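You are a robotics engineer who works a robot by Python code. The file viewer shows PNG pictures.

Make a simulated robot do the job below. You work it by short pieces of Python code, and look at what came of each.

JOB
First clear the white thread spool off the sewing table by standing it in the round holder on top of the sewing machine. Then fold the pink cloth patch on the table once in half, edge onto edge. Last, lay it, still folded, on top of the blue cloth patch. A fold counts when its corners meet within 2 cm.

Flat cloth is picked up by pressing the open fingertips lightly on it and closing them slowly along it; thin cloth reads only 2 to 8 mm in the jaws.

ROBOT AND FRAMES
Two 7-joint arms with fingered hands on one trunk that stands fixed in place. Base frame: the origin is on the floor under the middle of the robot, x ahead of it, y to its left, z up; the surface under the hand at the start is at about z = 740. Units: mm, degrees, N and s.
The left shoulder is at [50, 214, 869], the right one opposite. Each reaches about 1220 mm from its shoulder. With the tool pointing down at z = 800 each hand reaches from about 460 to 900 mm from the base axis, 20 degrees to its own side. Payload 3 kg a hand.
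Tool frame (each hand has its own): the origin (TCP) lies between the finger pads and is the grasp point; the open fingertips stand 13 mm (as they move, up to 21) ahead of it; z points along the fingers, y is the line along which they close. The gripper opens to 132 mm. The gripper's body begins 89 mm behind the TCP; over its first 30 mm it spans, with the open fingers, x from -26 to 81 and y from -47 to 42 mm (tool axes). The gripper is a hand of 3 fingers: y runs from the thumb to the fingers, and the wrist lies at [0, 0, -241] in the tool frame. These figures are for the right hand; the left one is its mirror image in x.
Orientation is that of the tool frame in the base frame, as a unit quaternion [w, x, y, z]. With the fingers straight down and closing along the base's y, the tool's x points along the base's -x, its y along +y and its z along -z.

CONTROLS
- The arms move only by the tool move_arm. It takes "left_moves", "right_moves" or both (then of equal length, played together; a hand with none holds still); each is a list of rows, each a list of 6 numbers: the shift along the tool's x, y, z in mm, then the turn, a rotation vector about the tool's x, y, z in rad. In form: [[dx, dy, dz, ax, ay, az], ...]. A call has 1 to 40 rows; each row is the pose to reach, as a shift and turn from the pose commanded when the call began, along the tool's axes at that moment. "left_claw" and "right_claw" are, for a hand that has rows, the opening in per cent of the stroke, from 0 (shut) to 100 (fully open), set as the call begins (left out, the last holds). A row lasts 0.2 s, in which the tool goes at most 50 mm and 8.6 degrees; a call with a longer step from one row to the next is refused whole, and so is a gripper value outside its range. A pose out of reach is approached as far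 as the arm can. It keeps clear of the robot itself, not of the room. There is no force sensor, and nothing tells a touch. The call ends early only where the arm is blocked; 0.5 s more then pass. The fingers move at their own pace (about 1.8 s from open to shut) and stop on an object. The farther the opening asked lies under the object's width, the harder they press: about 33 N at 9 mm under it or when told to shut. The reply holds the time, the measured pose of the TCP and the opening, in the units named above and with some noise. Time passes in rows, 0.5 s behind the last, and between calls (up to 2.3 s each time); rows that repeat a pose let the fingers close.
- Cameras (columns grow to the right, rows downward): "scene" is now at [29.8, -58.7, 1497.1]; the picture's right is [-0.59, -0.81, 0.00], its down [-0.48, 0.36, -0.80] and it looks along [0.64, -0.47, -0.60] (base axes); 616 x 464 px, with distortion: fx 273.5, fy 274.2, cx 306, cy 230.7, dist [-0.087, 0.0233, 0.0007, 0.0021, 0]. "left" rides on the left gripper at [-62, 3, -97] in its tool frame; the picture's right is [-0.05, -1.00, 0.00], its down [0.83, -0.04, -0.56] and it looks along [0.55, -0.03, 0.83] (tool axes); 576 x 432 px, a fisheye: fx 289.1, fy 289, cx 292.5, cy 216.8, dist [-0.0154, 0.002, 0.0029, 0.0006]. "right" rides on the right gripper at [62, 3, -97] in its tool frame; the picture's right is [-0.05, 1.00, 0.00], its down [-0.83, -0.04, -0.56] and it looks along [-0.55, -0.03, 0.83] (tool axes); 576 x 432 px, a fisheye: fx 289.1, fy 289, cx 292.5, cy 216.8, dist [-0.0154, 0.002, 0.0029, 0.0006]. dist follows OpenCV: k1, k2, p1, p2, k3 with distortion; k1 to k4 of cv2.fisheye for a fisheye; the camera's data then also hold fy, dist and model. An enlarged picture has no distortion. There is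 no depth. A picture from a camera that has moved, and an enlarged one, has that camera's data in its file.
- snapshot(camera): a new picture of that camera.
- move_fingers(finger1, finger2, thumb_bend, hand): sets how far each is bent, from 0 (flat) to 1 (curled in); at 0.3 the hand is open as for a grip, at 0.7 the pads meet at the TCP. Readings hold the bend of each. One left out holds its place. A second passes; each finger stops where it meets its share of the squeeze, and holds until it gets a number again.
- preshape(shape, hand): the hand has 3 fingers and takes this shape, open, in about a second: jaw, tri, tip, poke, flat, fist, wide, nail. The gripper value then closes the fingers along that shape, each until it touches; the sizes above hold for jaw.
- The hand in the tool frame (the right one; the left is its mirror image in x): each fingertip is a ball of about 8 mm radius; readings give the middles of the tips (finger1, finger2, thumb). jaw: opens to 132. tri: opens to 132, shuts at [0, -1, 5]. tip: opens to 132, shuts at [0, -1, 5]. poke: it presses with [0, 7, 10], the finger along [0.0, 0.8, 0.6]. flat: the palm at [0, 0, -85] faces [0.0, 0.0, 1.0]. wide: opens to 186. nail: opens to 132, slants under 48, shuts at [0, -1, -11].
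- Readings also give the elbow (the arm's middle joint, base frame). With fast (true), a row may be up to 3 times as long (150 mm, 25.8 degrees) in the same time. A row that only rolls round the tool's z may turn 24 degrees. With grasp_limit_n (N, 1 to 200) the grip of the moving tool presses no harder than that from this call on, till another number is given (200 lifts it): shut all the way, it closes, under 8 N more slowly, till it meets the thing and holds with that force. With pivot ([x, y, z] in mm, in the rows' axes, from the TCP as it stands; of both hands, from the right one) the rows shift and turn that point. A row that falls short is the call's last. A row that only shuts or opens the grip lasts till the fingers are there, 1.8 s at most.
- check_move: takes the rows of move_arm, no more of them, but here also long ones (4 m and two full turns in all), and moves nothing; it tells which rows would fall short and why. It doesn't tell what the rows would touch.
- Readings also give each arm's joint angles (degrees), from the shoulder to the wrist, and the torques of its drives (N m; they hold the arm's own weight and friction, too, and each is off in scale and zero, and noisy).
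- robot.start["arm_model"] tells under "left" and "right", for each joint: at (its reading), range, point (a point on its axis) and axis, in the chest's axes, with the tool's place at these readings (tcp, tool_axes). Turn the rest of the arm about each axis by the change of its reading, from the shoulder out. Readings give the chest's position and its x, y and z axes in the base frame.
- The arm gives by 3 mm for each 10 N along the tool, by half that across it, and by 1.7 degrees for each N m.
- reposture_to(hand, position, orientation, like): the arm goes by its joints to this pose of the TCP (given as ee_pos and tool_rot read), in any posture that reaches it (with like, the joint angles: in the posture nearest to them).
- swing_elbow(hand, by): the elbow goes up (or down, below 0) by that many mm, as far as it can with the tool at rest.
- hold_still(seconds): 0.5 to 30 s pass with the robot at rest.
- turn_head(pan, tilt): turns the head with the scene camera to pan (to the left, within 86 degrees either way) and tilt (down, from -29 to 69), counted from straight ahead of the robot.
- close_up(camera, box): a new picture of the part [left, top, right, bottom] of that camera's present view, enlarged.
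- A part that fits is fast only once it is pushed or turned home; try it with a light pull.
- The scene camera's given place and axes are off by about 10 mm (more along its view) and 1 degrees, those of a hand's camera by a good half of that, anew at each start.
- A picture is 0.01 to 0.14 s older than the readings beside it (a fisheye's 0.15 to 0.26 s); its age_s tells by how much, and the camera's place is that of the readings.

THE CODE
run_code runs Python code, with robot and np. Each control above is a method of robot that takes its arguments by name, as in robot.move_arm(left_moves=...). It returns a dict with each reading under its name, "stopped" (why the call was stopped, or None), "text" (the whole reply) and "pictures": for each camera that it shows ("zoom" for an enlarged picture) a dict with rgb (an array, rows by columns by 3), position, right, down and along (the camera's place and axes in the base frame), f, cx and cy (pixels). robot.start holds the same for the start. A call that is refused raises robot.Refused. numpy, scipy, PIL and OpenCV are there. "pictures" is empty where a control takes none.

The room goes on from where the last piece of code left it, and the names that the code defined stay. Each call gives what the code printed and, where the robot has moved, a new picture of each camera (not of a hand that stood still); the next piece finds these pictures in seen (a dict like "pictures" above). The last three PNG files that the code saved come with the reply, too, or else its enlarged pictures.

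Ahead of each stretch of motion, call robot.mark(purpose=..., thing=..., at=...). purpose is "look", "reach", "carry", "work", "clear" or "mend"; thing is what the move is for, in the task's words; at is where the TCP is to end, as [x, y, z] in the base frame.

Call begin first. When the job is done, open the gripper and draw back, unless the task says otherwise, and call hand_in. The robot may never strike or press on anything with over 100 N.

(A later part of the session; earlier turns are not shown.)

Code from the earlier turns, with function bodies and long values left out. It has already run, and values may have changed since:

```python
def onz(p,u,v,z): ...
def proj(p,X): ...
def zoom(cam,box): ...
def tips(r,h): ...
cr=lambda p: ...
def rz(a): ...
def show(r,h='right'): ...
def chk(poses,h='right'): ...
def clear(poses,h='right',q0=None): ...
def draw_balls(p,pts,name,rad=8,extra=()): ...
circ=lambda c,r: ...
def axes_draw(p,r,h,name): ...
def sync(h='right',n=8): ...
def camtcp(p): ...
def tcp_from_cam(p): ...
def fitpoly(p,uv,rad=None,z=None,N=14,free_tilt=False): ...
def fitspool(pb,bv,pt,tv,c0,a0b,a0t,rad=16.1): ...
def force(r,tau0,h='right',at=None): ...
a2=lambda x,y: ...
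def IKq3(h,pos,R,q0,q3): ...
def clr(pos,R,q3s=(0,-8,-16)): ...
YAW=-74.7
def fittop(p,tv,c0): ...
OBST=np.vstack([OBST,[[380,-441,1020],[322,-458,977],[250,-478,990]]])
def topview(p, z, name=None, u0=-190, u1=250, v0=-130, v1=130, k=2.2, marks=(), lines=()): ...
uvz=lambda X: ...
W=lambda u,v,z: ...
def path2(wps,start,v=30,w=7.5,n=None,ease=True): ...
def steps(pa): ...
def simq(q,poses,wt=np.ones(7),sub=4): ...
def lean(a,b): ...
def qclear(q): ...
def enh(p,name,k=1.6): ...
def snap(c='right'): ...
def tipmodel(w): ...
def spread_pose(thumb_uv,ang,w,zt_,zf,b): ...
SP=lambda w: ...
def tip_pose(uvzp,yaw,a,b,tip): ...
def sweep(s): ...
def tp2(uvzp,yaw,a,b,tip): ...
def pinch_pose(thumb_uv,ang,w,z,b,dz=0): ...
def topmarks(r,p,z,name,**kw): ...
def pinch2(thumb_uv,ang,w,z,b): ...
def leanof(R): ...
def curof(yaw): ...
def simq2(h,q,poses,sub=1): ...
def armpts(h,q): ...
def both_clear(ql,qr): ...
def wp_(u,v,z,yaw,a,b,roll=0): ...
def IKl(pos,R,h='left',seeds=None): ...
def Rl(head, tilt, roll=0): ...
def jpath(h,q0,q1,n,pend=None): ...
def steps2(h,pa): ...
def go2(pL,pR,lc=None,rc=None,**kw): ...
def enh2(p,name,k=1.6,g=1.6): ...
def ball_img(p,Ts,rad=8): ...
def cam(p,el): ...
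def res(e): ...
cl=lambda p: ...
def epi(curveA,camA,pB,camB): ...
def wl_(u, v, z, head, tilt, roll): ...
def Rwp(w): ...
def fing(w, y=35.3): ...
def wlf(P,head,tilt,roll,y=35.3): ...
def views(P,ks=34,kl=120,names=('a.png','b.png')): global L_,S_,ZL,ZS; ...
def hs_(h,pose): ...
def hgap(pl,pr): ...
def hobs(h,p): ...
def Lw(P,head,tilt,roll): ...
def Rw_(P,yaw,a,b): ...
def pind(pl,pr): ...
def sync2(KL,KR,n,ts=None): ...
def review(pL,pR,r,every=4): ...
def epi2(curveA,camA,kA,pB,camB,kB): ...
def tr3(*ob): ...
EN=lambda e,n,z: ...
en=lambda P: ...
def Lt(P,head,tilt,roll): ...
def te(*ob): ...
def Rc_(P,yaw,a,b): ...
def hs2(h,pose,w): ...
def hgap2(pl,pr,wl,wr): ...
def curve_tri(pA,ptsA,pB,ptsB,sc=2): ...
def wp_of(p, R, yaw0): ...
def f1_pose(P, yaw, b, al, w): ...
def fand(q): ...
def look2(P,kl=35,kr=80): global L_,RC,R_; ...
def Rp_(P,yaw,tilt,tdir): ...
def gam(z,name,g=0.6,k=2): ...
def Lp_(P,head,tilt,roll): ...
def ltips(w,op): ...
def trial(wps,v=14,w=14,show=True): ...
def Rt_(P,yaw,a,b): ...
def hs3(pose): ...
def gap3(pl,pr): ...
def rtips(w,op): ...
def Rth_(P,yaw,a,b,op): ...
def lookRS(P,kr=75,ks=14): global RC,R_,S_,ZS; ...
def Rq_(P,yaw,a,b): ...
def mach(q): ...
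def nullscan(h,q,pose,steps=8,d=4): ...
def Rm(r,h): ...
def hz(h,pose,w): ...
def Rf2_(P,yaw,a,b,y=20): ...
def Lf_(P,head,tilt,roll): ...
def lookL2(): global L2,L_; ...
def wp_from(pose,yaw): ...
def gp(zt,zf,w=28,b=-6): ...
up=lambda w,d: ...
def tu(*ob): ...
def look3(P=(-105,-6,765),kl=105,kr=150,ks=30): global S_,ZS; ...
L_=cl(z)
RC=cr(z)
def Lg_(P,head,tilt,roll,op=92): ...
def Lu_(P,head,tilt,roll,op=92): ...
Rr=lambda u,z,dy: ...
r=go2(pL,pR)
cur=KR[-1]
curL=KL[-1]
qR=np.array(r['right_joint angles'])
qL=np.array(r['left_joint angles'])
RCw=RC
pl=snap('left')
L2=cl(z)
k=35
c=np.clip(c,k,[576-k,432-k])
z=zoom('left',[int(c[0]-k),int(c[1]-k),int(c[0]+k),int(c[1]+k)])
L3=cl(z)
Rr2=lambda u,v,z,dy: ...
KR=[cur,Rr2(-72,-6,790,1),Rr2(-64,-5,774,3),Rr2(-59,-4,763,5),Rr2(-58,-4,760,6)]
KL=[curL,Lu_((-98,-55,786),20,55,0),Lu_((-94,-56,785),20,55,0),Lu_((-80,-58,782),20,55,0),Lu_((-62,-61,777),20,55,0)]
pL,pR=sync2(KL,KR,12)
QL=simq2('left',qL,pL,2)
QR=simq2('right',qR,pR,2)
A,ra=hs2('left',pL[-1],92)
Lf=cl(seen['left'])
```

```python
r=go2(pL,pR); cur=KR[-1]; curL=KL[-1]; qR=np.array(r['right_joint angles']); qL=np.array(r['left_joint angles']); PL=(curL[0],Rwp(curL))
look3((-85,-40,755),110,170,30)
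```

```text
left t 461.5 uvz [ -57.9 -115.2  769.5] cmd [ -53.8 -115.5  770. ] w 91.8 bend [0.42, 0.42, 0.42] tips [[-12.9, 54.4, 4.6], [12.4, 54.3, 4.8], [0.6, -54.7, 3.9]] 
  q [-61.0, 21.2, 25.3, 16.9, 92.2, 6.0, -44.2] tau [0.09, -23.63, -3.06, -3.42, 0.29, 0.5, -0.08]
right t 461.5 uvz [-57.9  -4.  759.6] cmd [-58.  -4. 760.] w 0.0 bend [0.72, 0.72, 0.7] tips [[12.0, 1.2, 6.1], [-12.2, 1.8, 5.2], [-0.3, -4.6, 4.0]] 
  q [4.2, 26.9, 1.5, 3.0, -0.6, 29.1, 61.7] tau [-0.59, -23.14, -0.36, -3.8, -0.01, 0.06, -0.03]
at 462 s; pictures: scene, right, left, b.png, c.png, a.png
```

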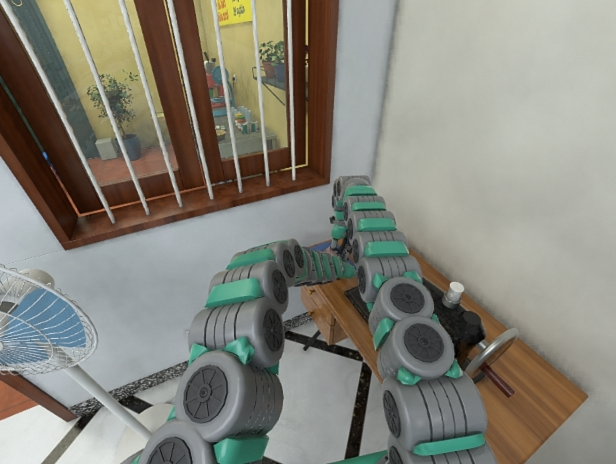

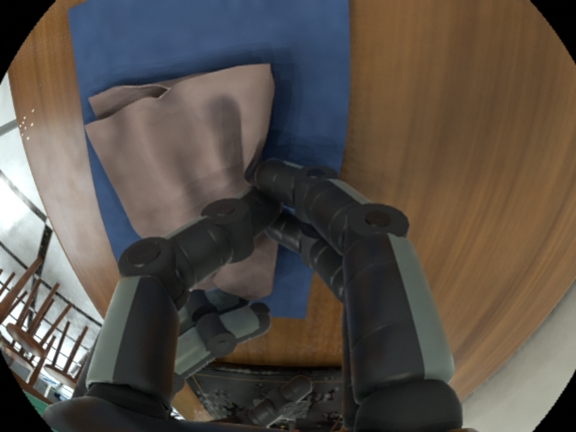

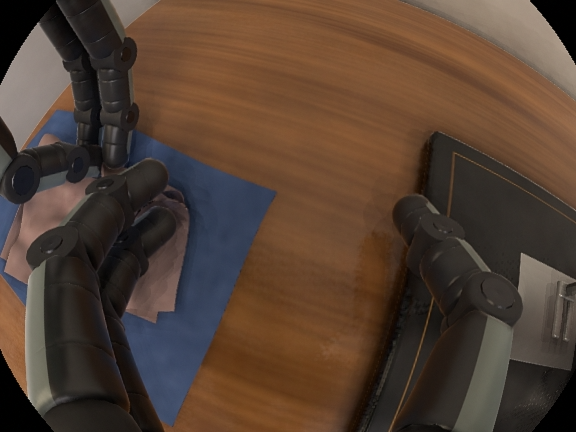

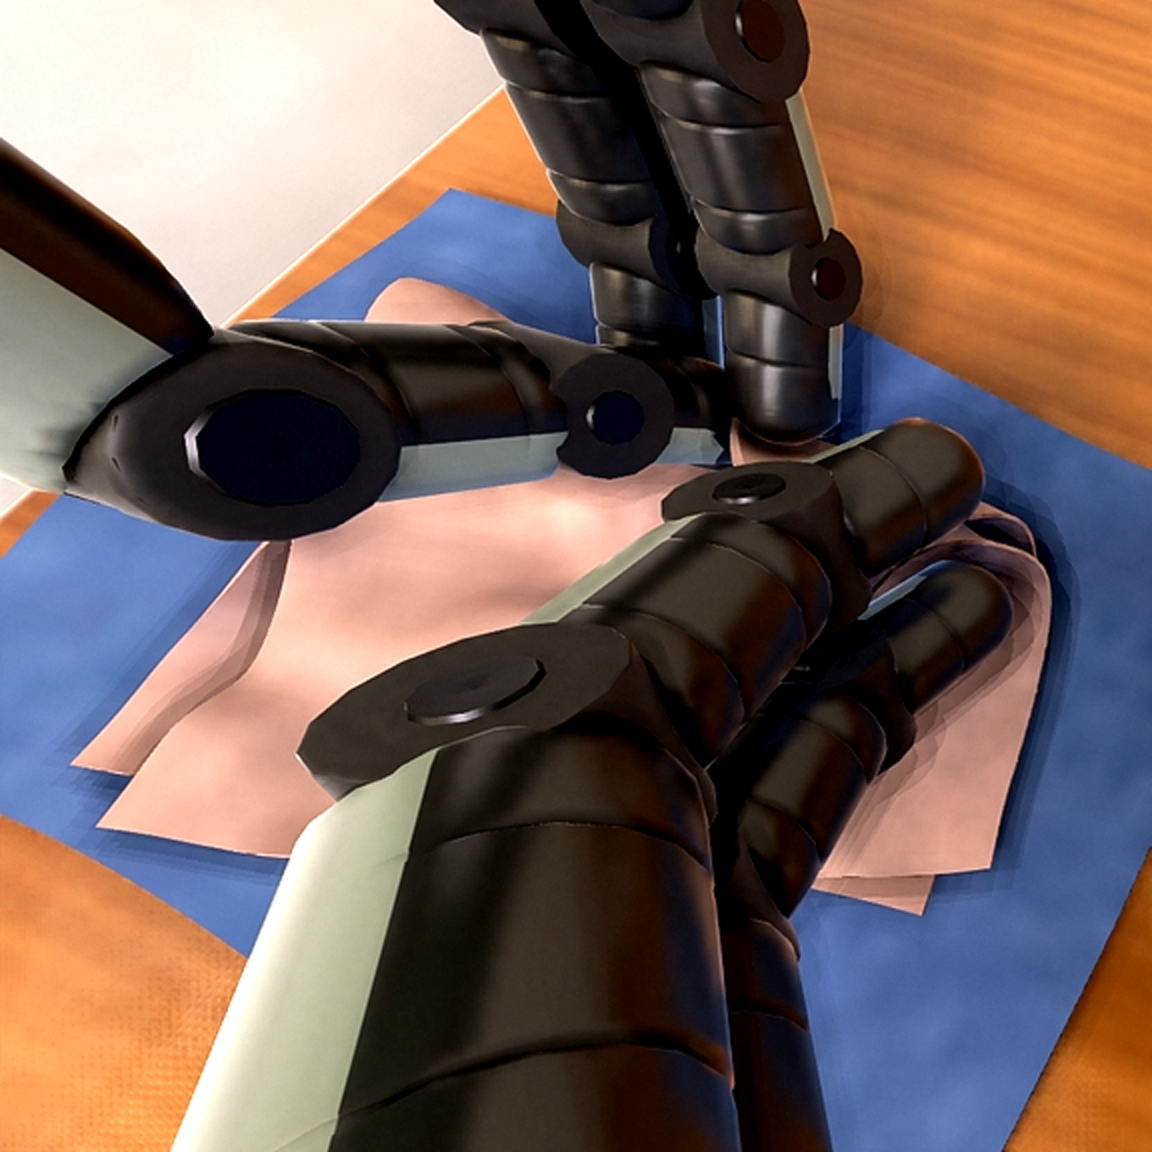

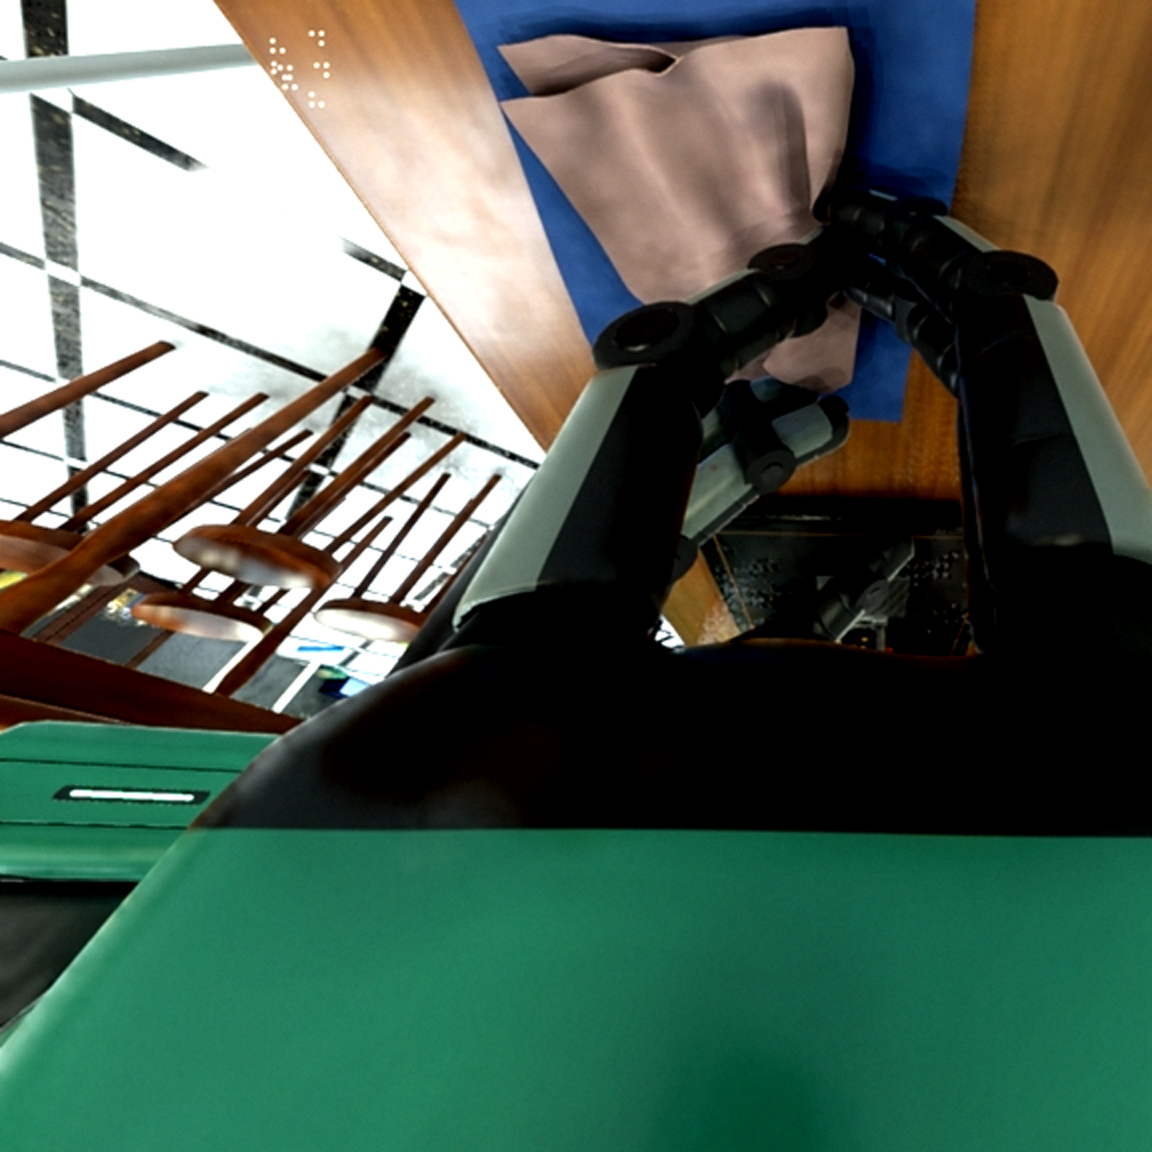

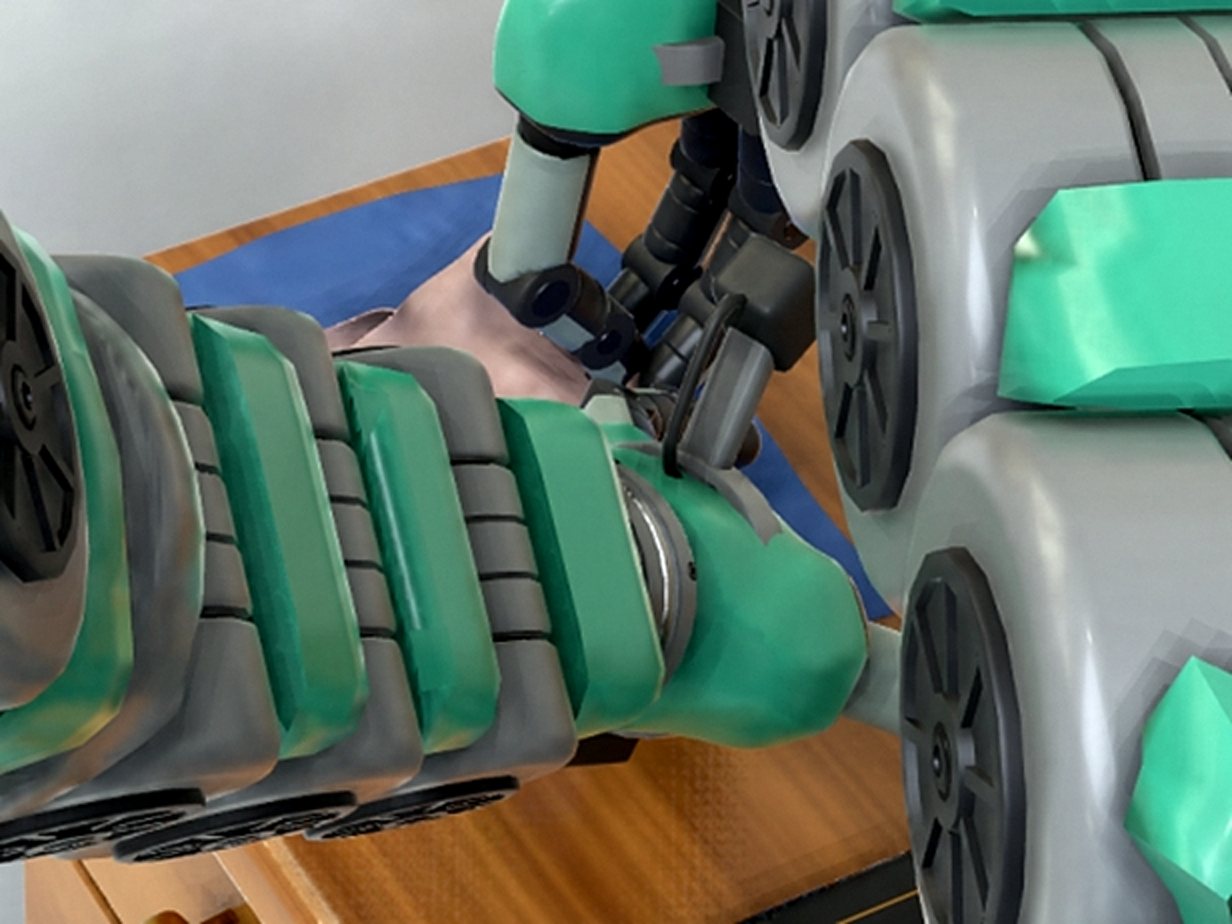

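```python
pl=snap('left'); Lf=cl(pl); c=proj(Lf,W(-70,-55,758))[0]; k=45; z=zoom('left',[int(c[0]-k),int(c[1]-k),int(c[0]+k),int(c[1]+k)]); gam(z,'b.png',0.6,2); L2=cl(z)
pr=snap('right'); Rf=cr(pr); c=proj(Rf,W(-72,-52,760))[0]; k=55; z=zoom('right',[int(c[0]-k),int(c[1]-k),int(c[0]+k),int(c[1]+k)]); gam(z,'c.png',0.6,2); R2=cr(z)
print({k:uvz(v).round().tolist() for k,v in zip(('f1','f2','th'),tips(r,'left'))})
print('p1',tu((L_,71/2,766/2),(RC,497/2,47/2)),'p2',tu((L_,97/2,828/2),(RC,499/2,102/2)))
print('p3',uvz(onz(L_,990/2,868/2,745)).round(1),'p4',uvz(onz(L_,922/2,914/2,742)).round(1),'cfar',[uvz(onz(RC,846/2,28/2,z)).round(1).tolist() for z in (745,755)])
```

```text
{'f1': [-66.0, -60.0, 777.0], 'f2': [-79.0, -65.0, 757.0], 'th': [-36.0, -166.0, 767.0]}
p1 (array([-147.1,   42.8,  748. ]), [1.0, 1.0]) p2 (array([-151.6,   30.2,  749.1]), [1.0, 1.0])
p3 [-111.7  -86.9  745. ] p4 [-121.5  -79.8  742. ] cfar [[-62.5, 51.3, 745.0], [-61.7, 52.0, 755.0]]
at 462 s; pictures: b.png, c.png
```

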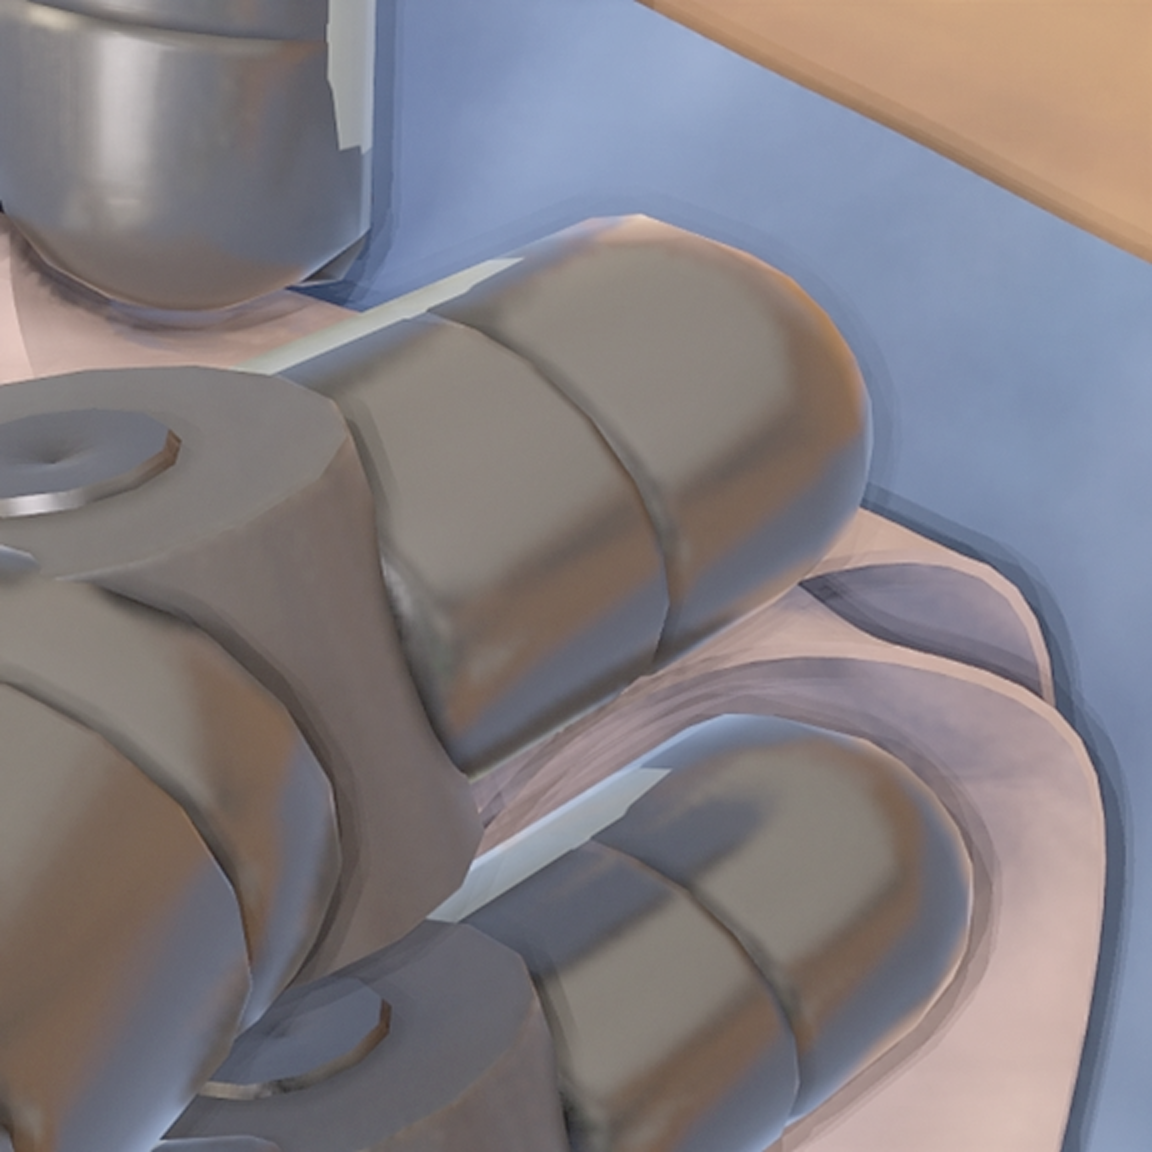

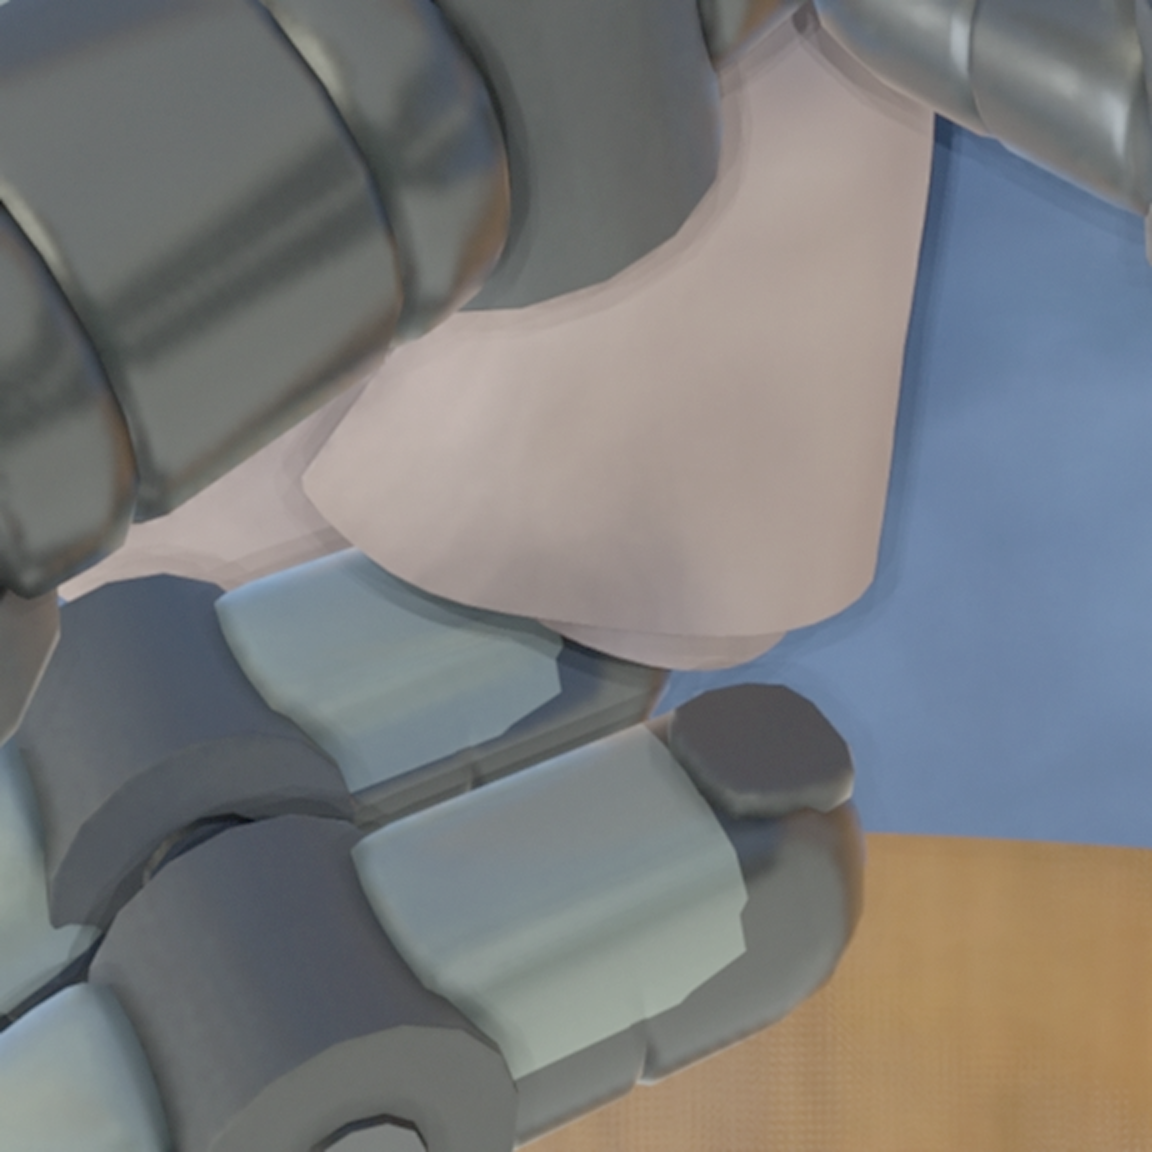

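```python
print('tip',[uvz(onz(R2,303/2,481/2,z)).round().tolist() for z in (755,760,765,770)])
wps=[Lg_((-90,-72,759),20,55,0),Lg_((-107,-76,758),20,55,0),Lg_((-110,-75,751.3),20,55,0)]
pL=path2(wps,curL,v=8,w=5); QL=simq2('left',qL,pL,2); PR=(cur[0],Rwp(cur))
print(len(pL),[hgap2(a,PR,92,0)[0] for a in pL],both_clear(QL[-1],qR))
A,ra=hs2('left',pL[-1],92); print([(uvz(a).round().tolist(),round(a[2]-b)) for a,b in zip(A[[0,2,8,9,10]],ra[[0,2,8,9,10]])])
pr=snap('right'); print('plate',[uvz(onz(cr(pr),250,366,z)).round().tolist() for z in (745,750,755)])
print('plate corner',tu((cl(seen['left']),433,133),(L_prev:=Lf,433,133)) if False else '')
```

```text
tip [[-91.0, -55.0, 755.0], [-89.0, -50.0, 760.0], [-87.0, -44.0, 765.0], [-85.0, -39.0, 770.0]]
8 [11, 13, 15, 18, 19, 19, 19, 19] L [-65, 20, 31, 18, 90, 6, -52] mach 177 spool 384 umax -229 vmax -176 zmin 868 | R [4, 27, 2, 3, -1, 29, 62] mach 166 spool 213 umax -59 vmax -3 zmin 943 | LR 230
[([-110.0, -75.0, 751.0], 742), ([-129.0, -58.0, 759.0], 747), ([-67.0, -175.0, 761.0], 751), ([-68.0, -200.0, 768.0], 755), ([-82.0, -218.0, 781.0], 767)]
plate [[-78.0, -176.0, 745.0], [-77.0, -166.0, 750.0], [-76.0, -155.0, 755.0]]
plate corner
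at 462 s; pictures: none, as the robot has not moved
```

```python
wps=[Lg_((-90,-72,759),20,54,1.5),Lg_((-106,-76,758),20,52,4),Lg_((-108,-75,751.3),20,52,4)]
pL=path2(wps,curL,v=8,w=5)
A,ra=hs2('left',pL[-1],92); print([(uvz(a).round().tolist(),round(a[2]-b)) for a,b in zip(A[[0,2,8,9,10]],ra[[0,2,8,9,10]])],[hgap2(a,PR,92,0)[0] for a in pL])
tauL0=r['left_joint torques']
robot.mark(purpose='work',thing='hold down the near corners of the pink cloth patch',at=[float(x) for x in wps[-1][0]])
r=go2(pL,None); curL=wps[-1]; qL=np.array(r['left_joint angles']); PL=(curL[0],Rwp(curL))
print({k:uvz(v).round(1).tolist() for k,v in zip(('f1','f2','th'),tips(r,'left'))},force(r,tauL0,'left')[0].round(1))
look2((-95,-50,755),90,100)
```

```text
[([-108.0, -75.0, 751.0], 742), ([-127.0, -59.0, 758.0], 746), ([-61.0, -173.0, 767.0], 757), ([-60.0, -197.0, 775.0], 762), ([-73.0, -215.0, 790.0], 776)] [11, 13, 15, 18, 18, 18, 18]
left t 463.2 uvz [ -86.1 -122.5  763.6] cmd [ -84.7 -123.   766.4] w 91.8 bend [0.42, 0.42, 0.42] tips [[-12.9, 54.4, 4.6], [12.4, 54.3, 4.8], [0.6, -54.7, 3.9]] 
  q [-58.4, 19.9, 25.4, 18.5, 91.1, 4.8, -43.2] tau [0.08, -18.76, -3.13, -0.87, 0.12, 0.08, -0.03]
{'f1': [-96.4, -67.6, 768.0], 'f2': [-110.2, -74.6, 748.1], 'th': [-62.6, -172.1, 763.6]} [-1.   1.6  2.6]
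at 463 s; pictures: scene, left, b.png, c.png
```

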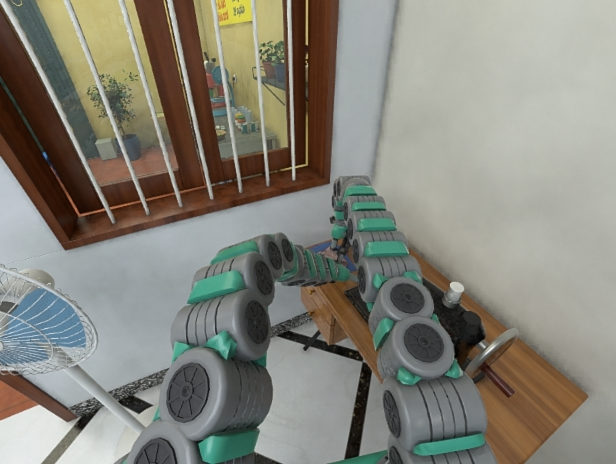

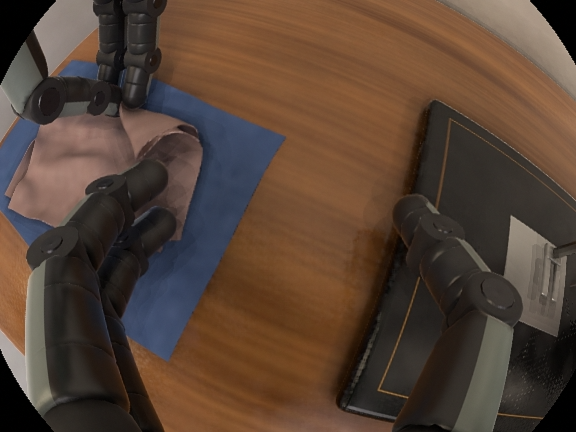

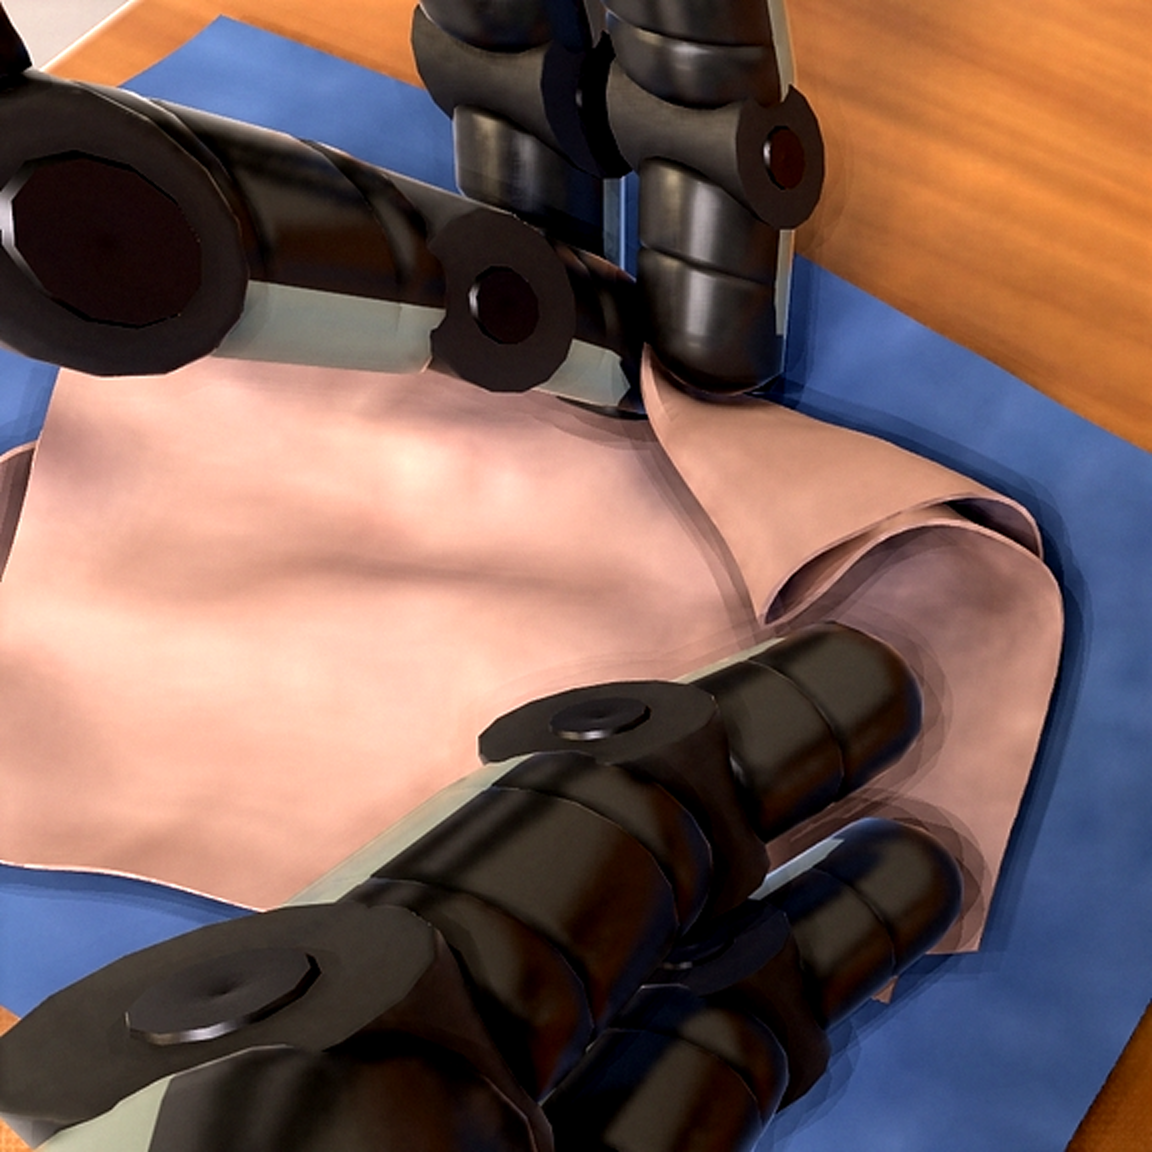

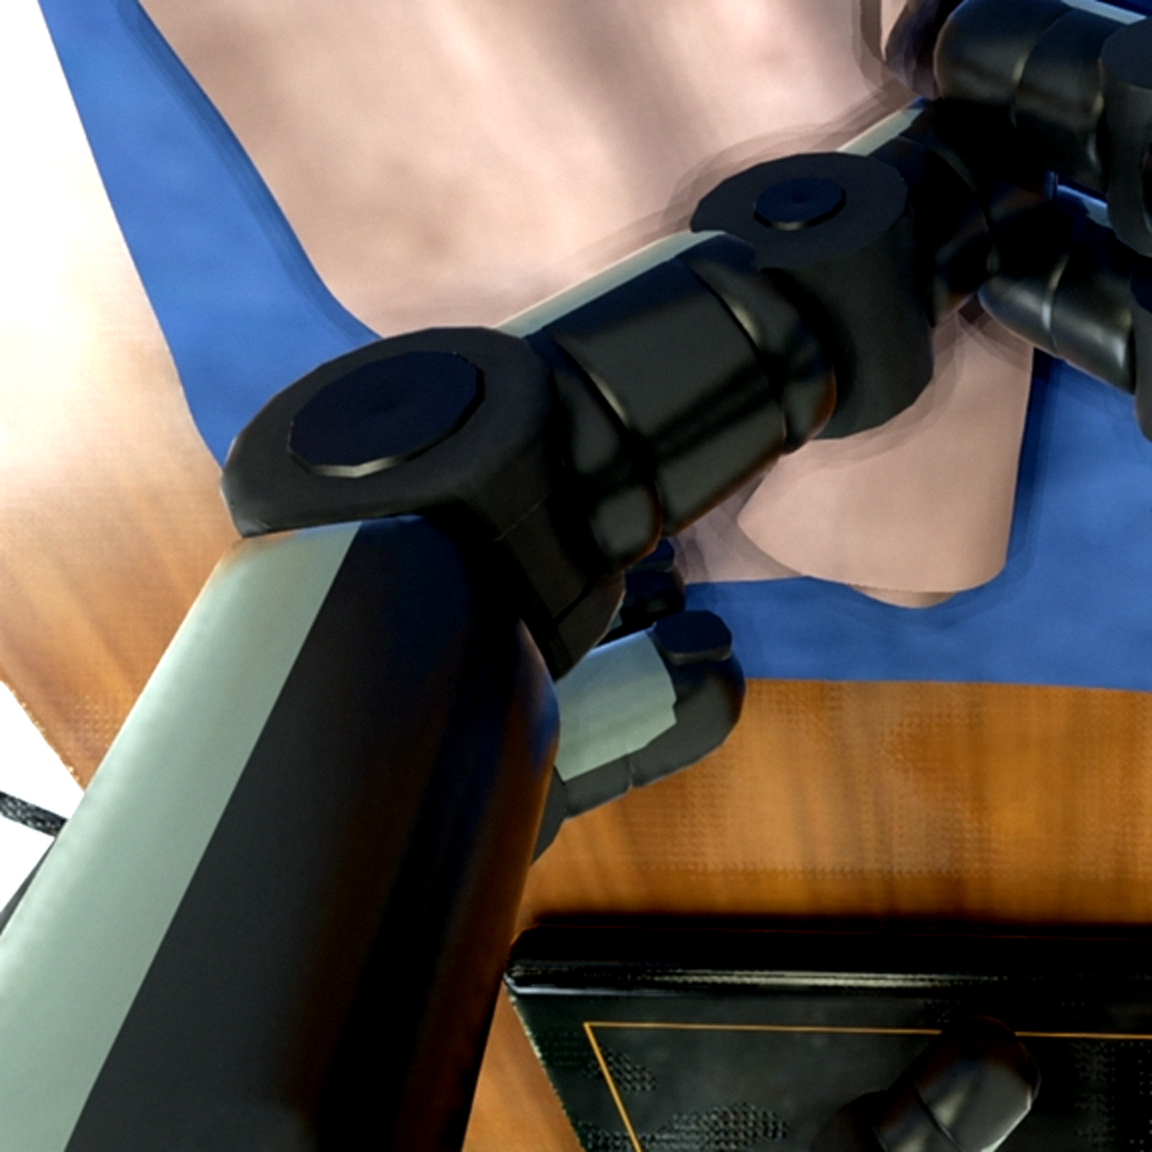

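```python
print('tip',tu((L_,765/2,622/2),(RC,738/2,518/2)))
robot.mark(purpose='clear',thing='fold line of the pink cloth patch',at=[float(x) for x in cur[0]])
r=robot.move_fingers(hand='right',finger1=0.5,finger2=0.5); print(r['right_bend'],r['right_fingertips'])
r=robot.hold_still(seconds=0.8); print(r['right_bend'],r['right_fingertips'],r['left_bend'])
look2((-80,-30,755),100,150)
```

```text
tip (array([-90.3, -50.5, 758.8]), [0.8, 0.8])
[0.52, 0.51, 1.0] [[12.1, 37.0, 6.2], [-12.6, 38.9, 6.0], [0.1, 21.5, -11.9]]
[0.5, 0.5, 1.0] [[12.4, 40.6, 5.0], [-11.5, 41.1, 5.4], [0.1, 21.5, -11.9]] [0.42, 0.42, 0.42]
at 465 s; pictures: scene, right, b.png, c.png
```

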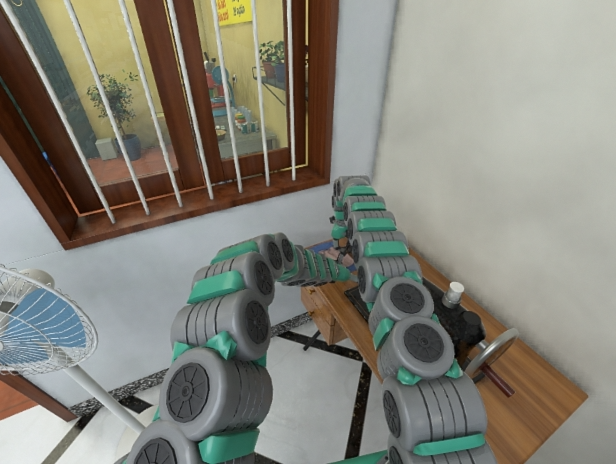

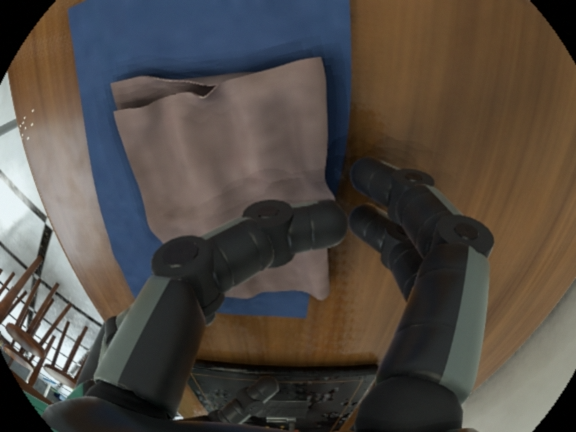

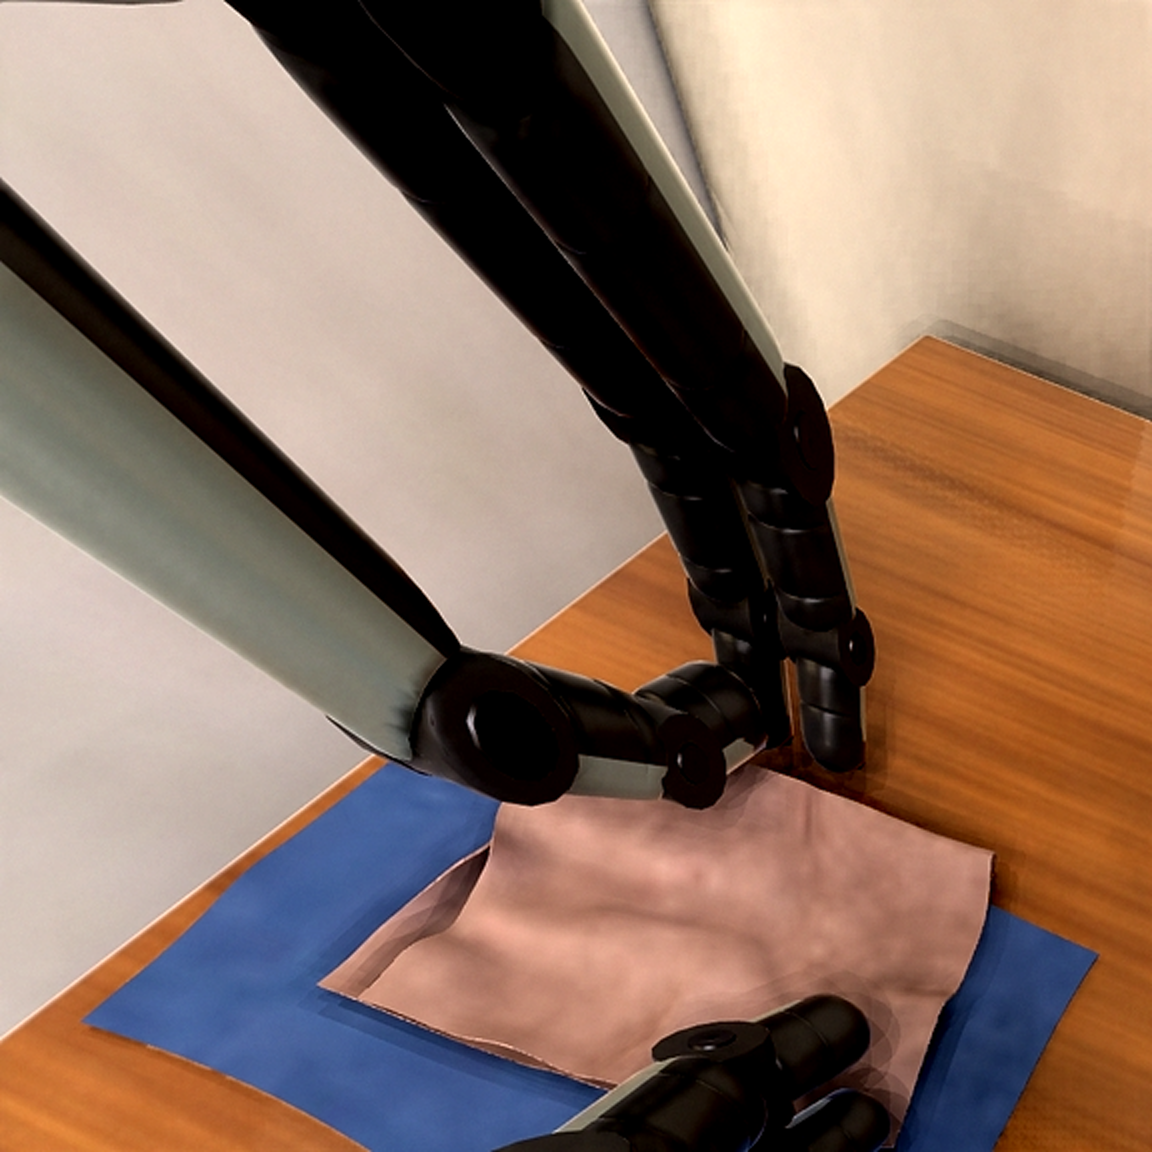

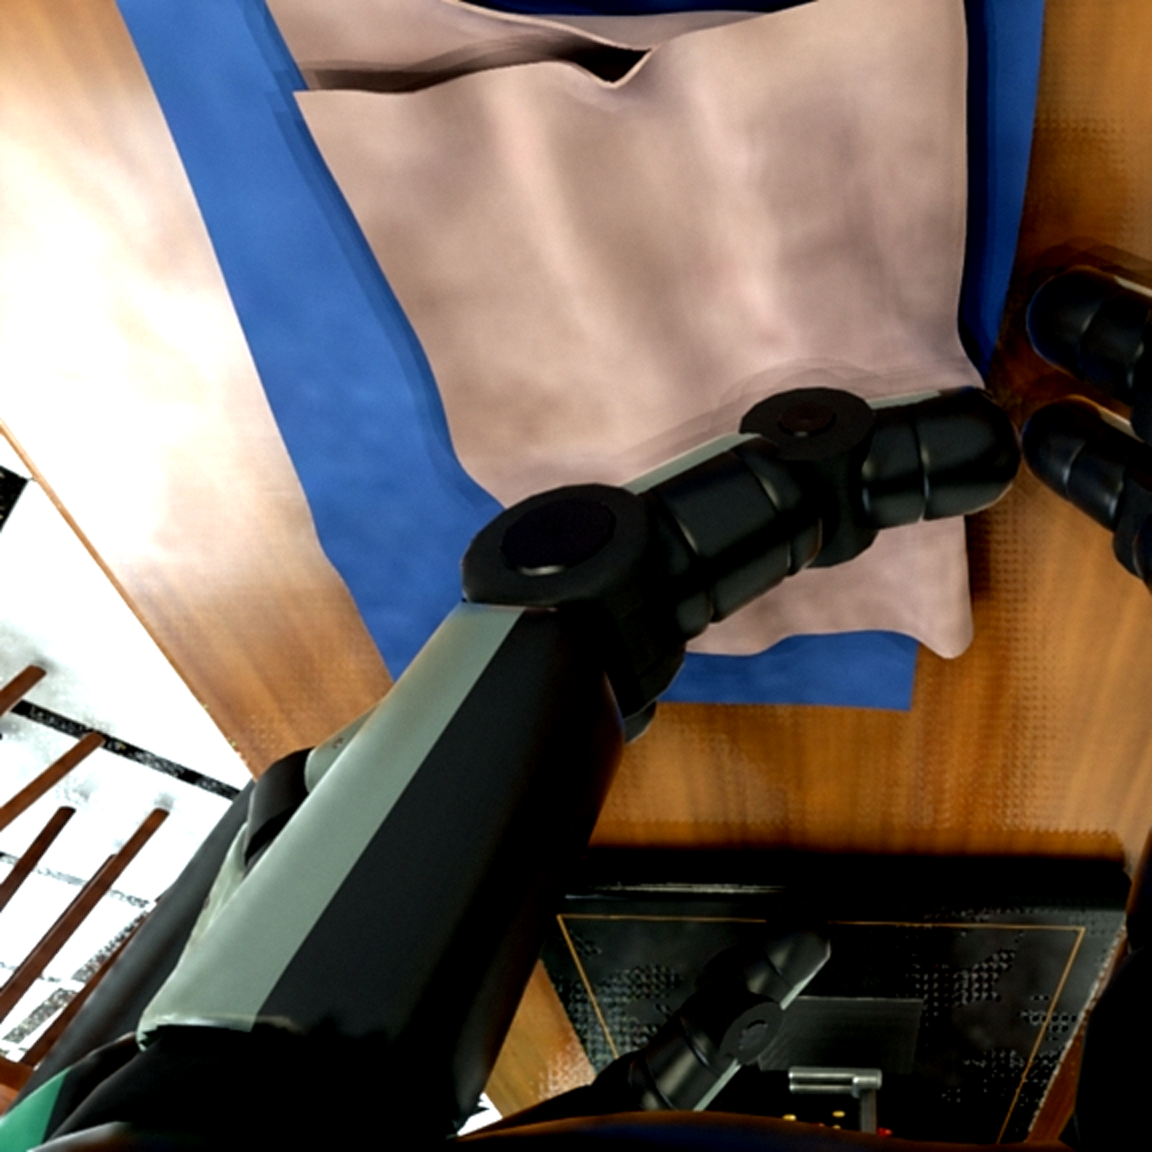

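```python
pl=snap('left'); Lf=cl(pl); c=proj(Lf,W(-38,-4,757))[0]; k=35; c=np.clip(c,k,[576-k,432-k]); z=zoom('left',[int(c[0]-k),int(c[1]-k),int(c[0]+k),int(c[1]+k)]); gam(z,'b.png',0.55,2); L2=cl(z)
pr=snap('right'); Rf=cr(pr); z=zoom('right',[20,0,400,340]); enh2(z,'c.png',2,1.8); R2=cr(z)
print('p1',uvz(onz(Rf,111,82,746)).round(1),'p2',uvz(onz(Rf,114,111,748)).round(1))
```

```text
p1 [-132.8   48.3  746. ] p2 [-131.6   35.2  748. ]
at 465 s; pictures: b.png, c.png
```

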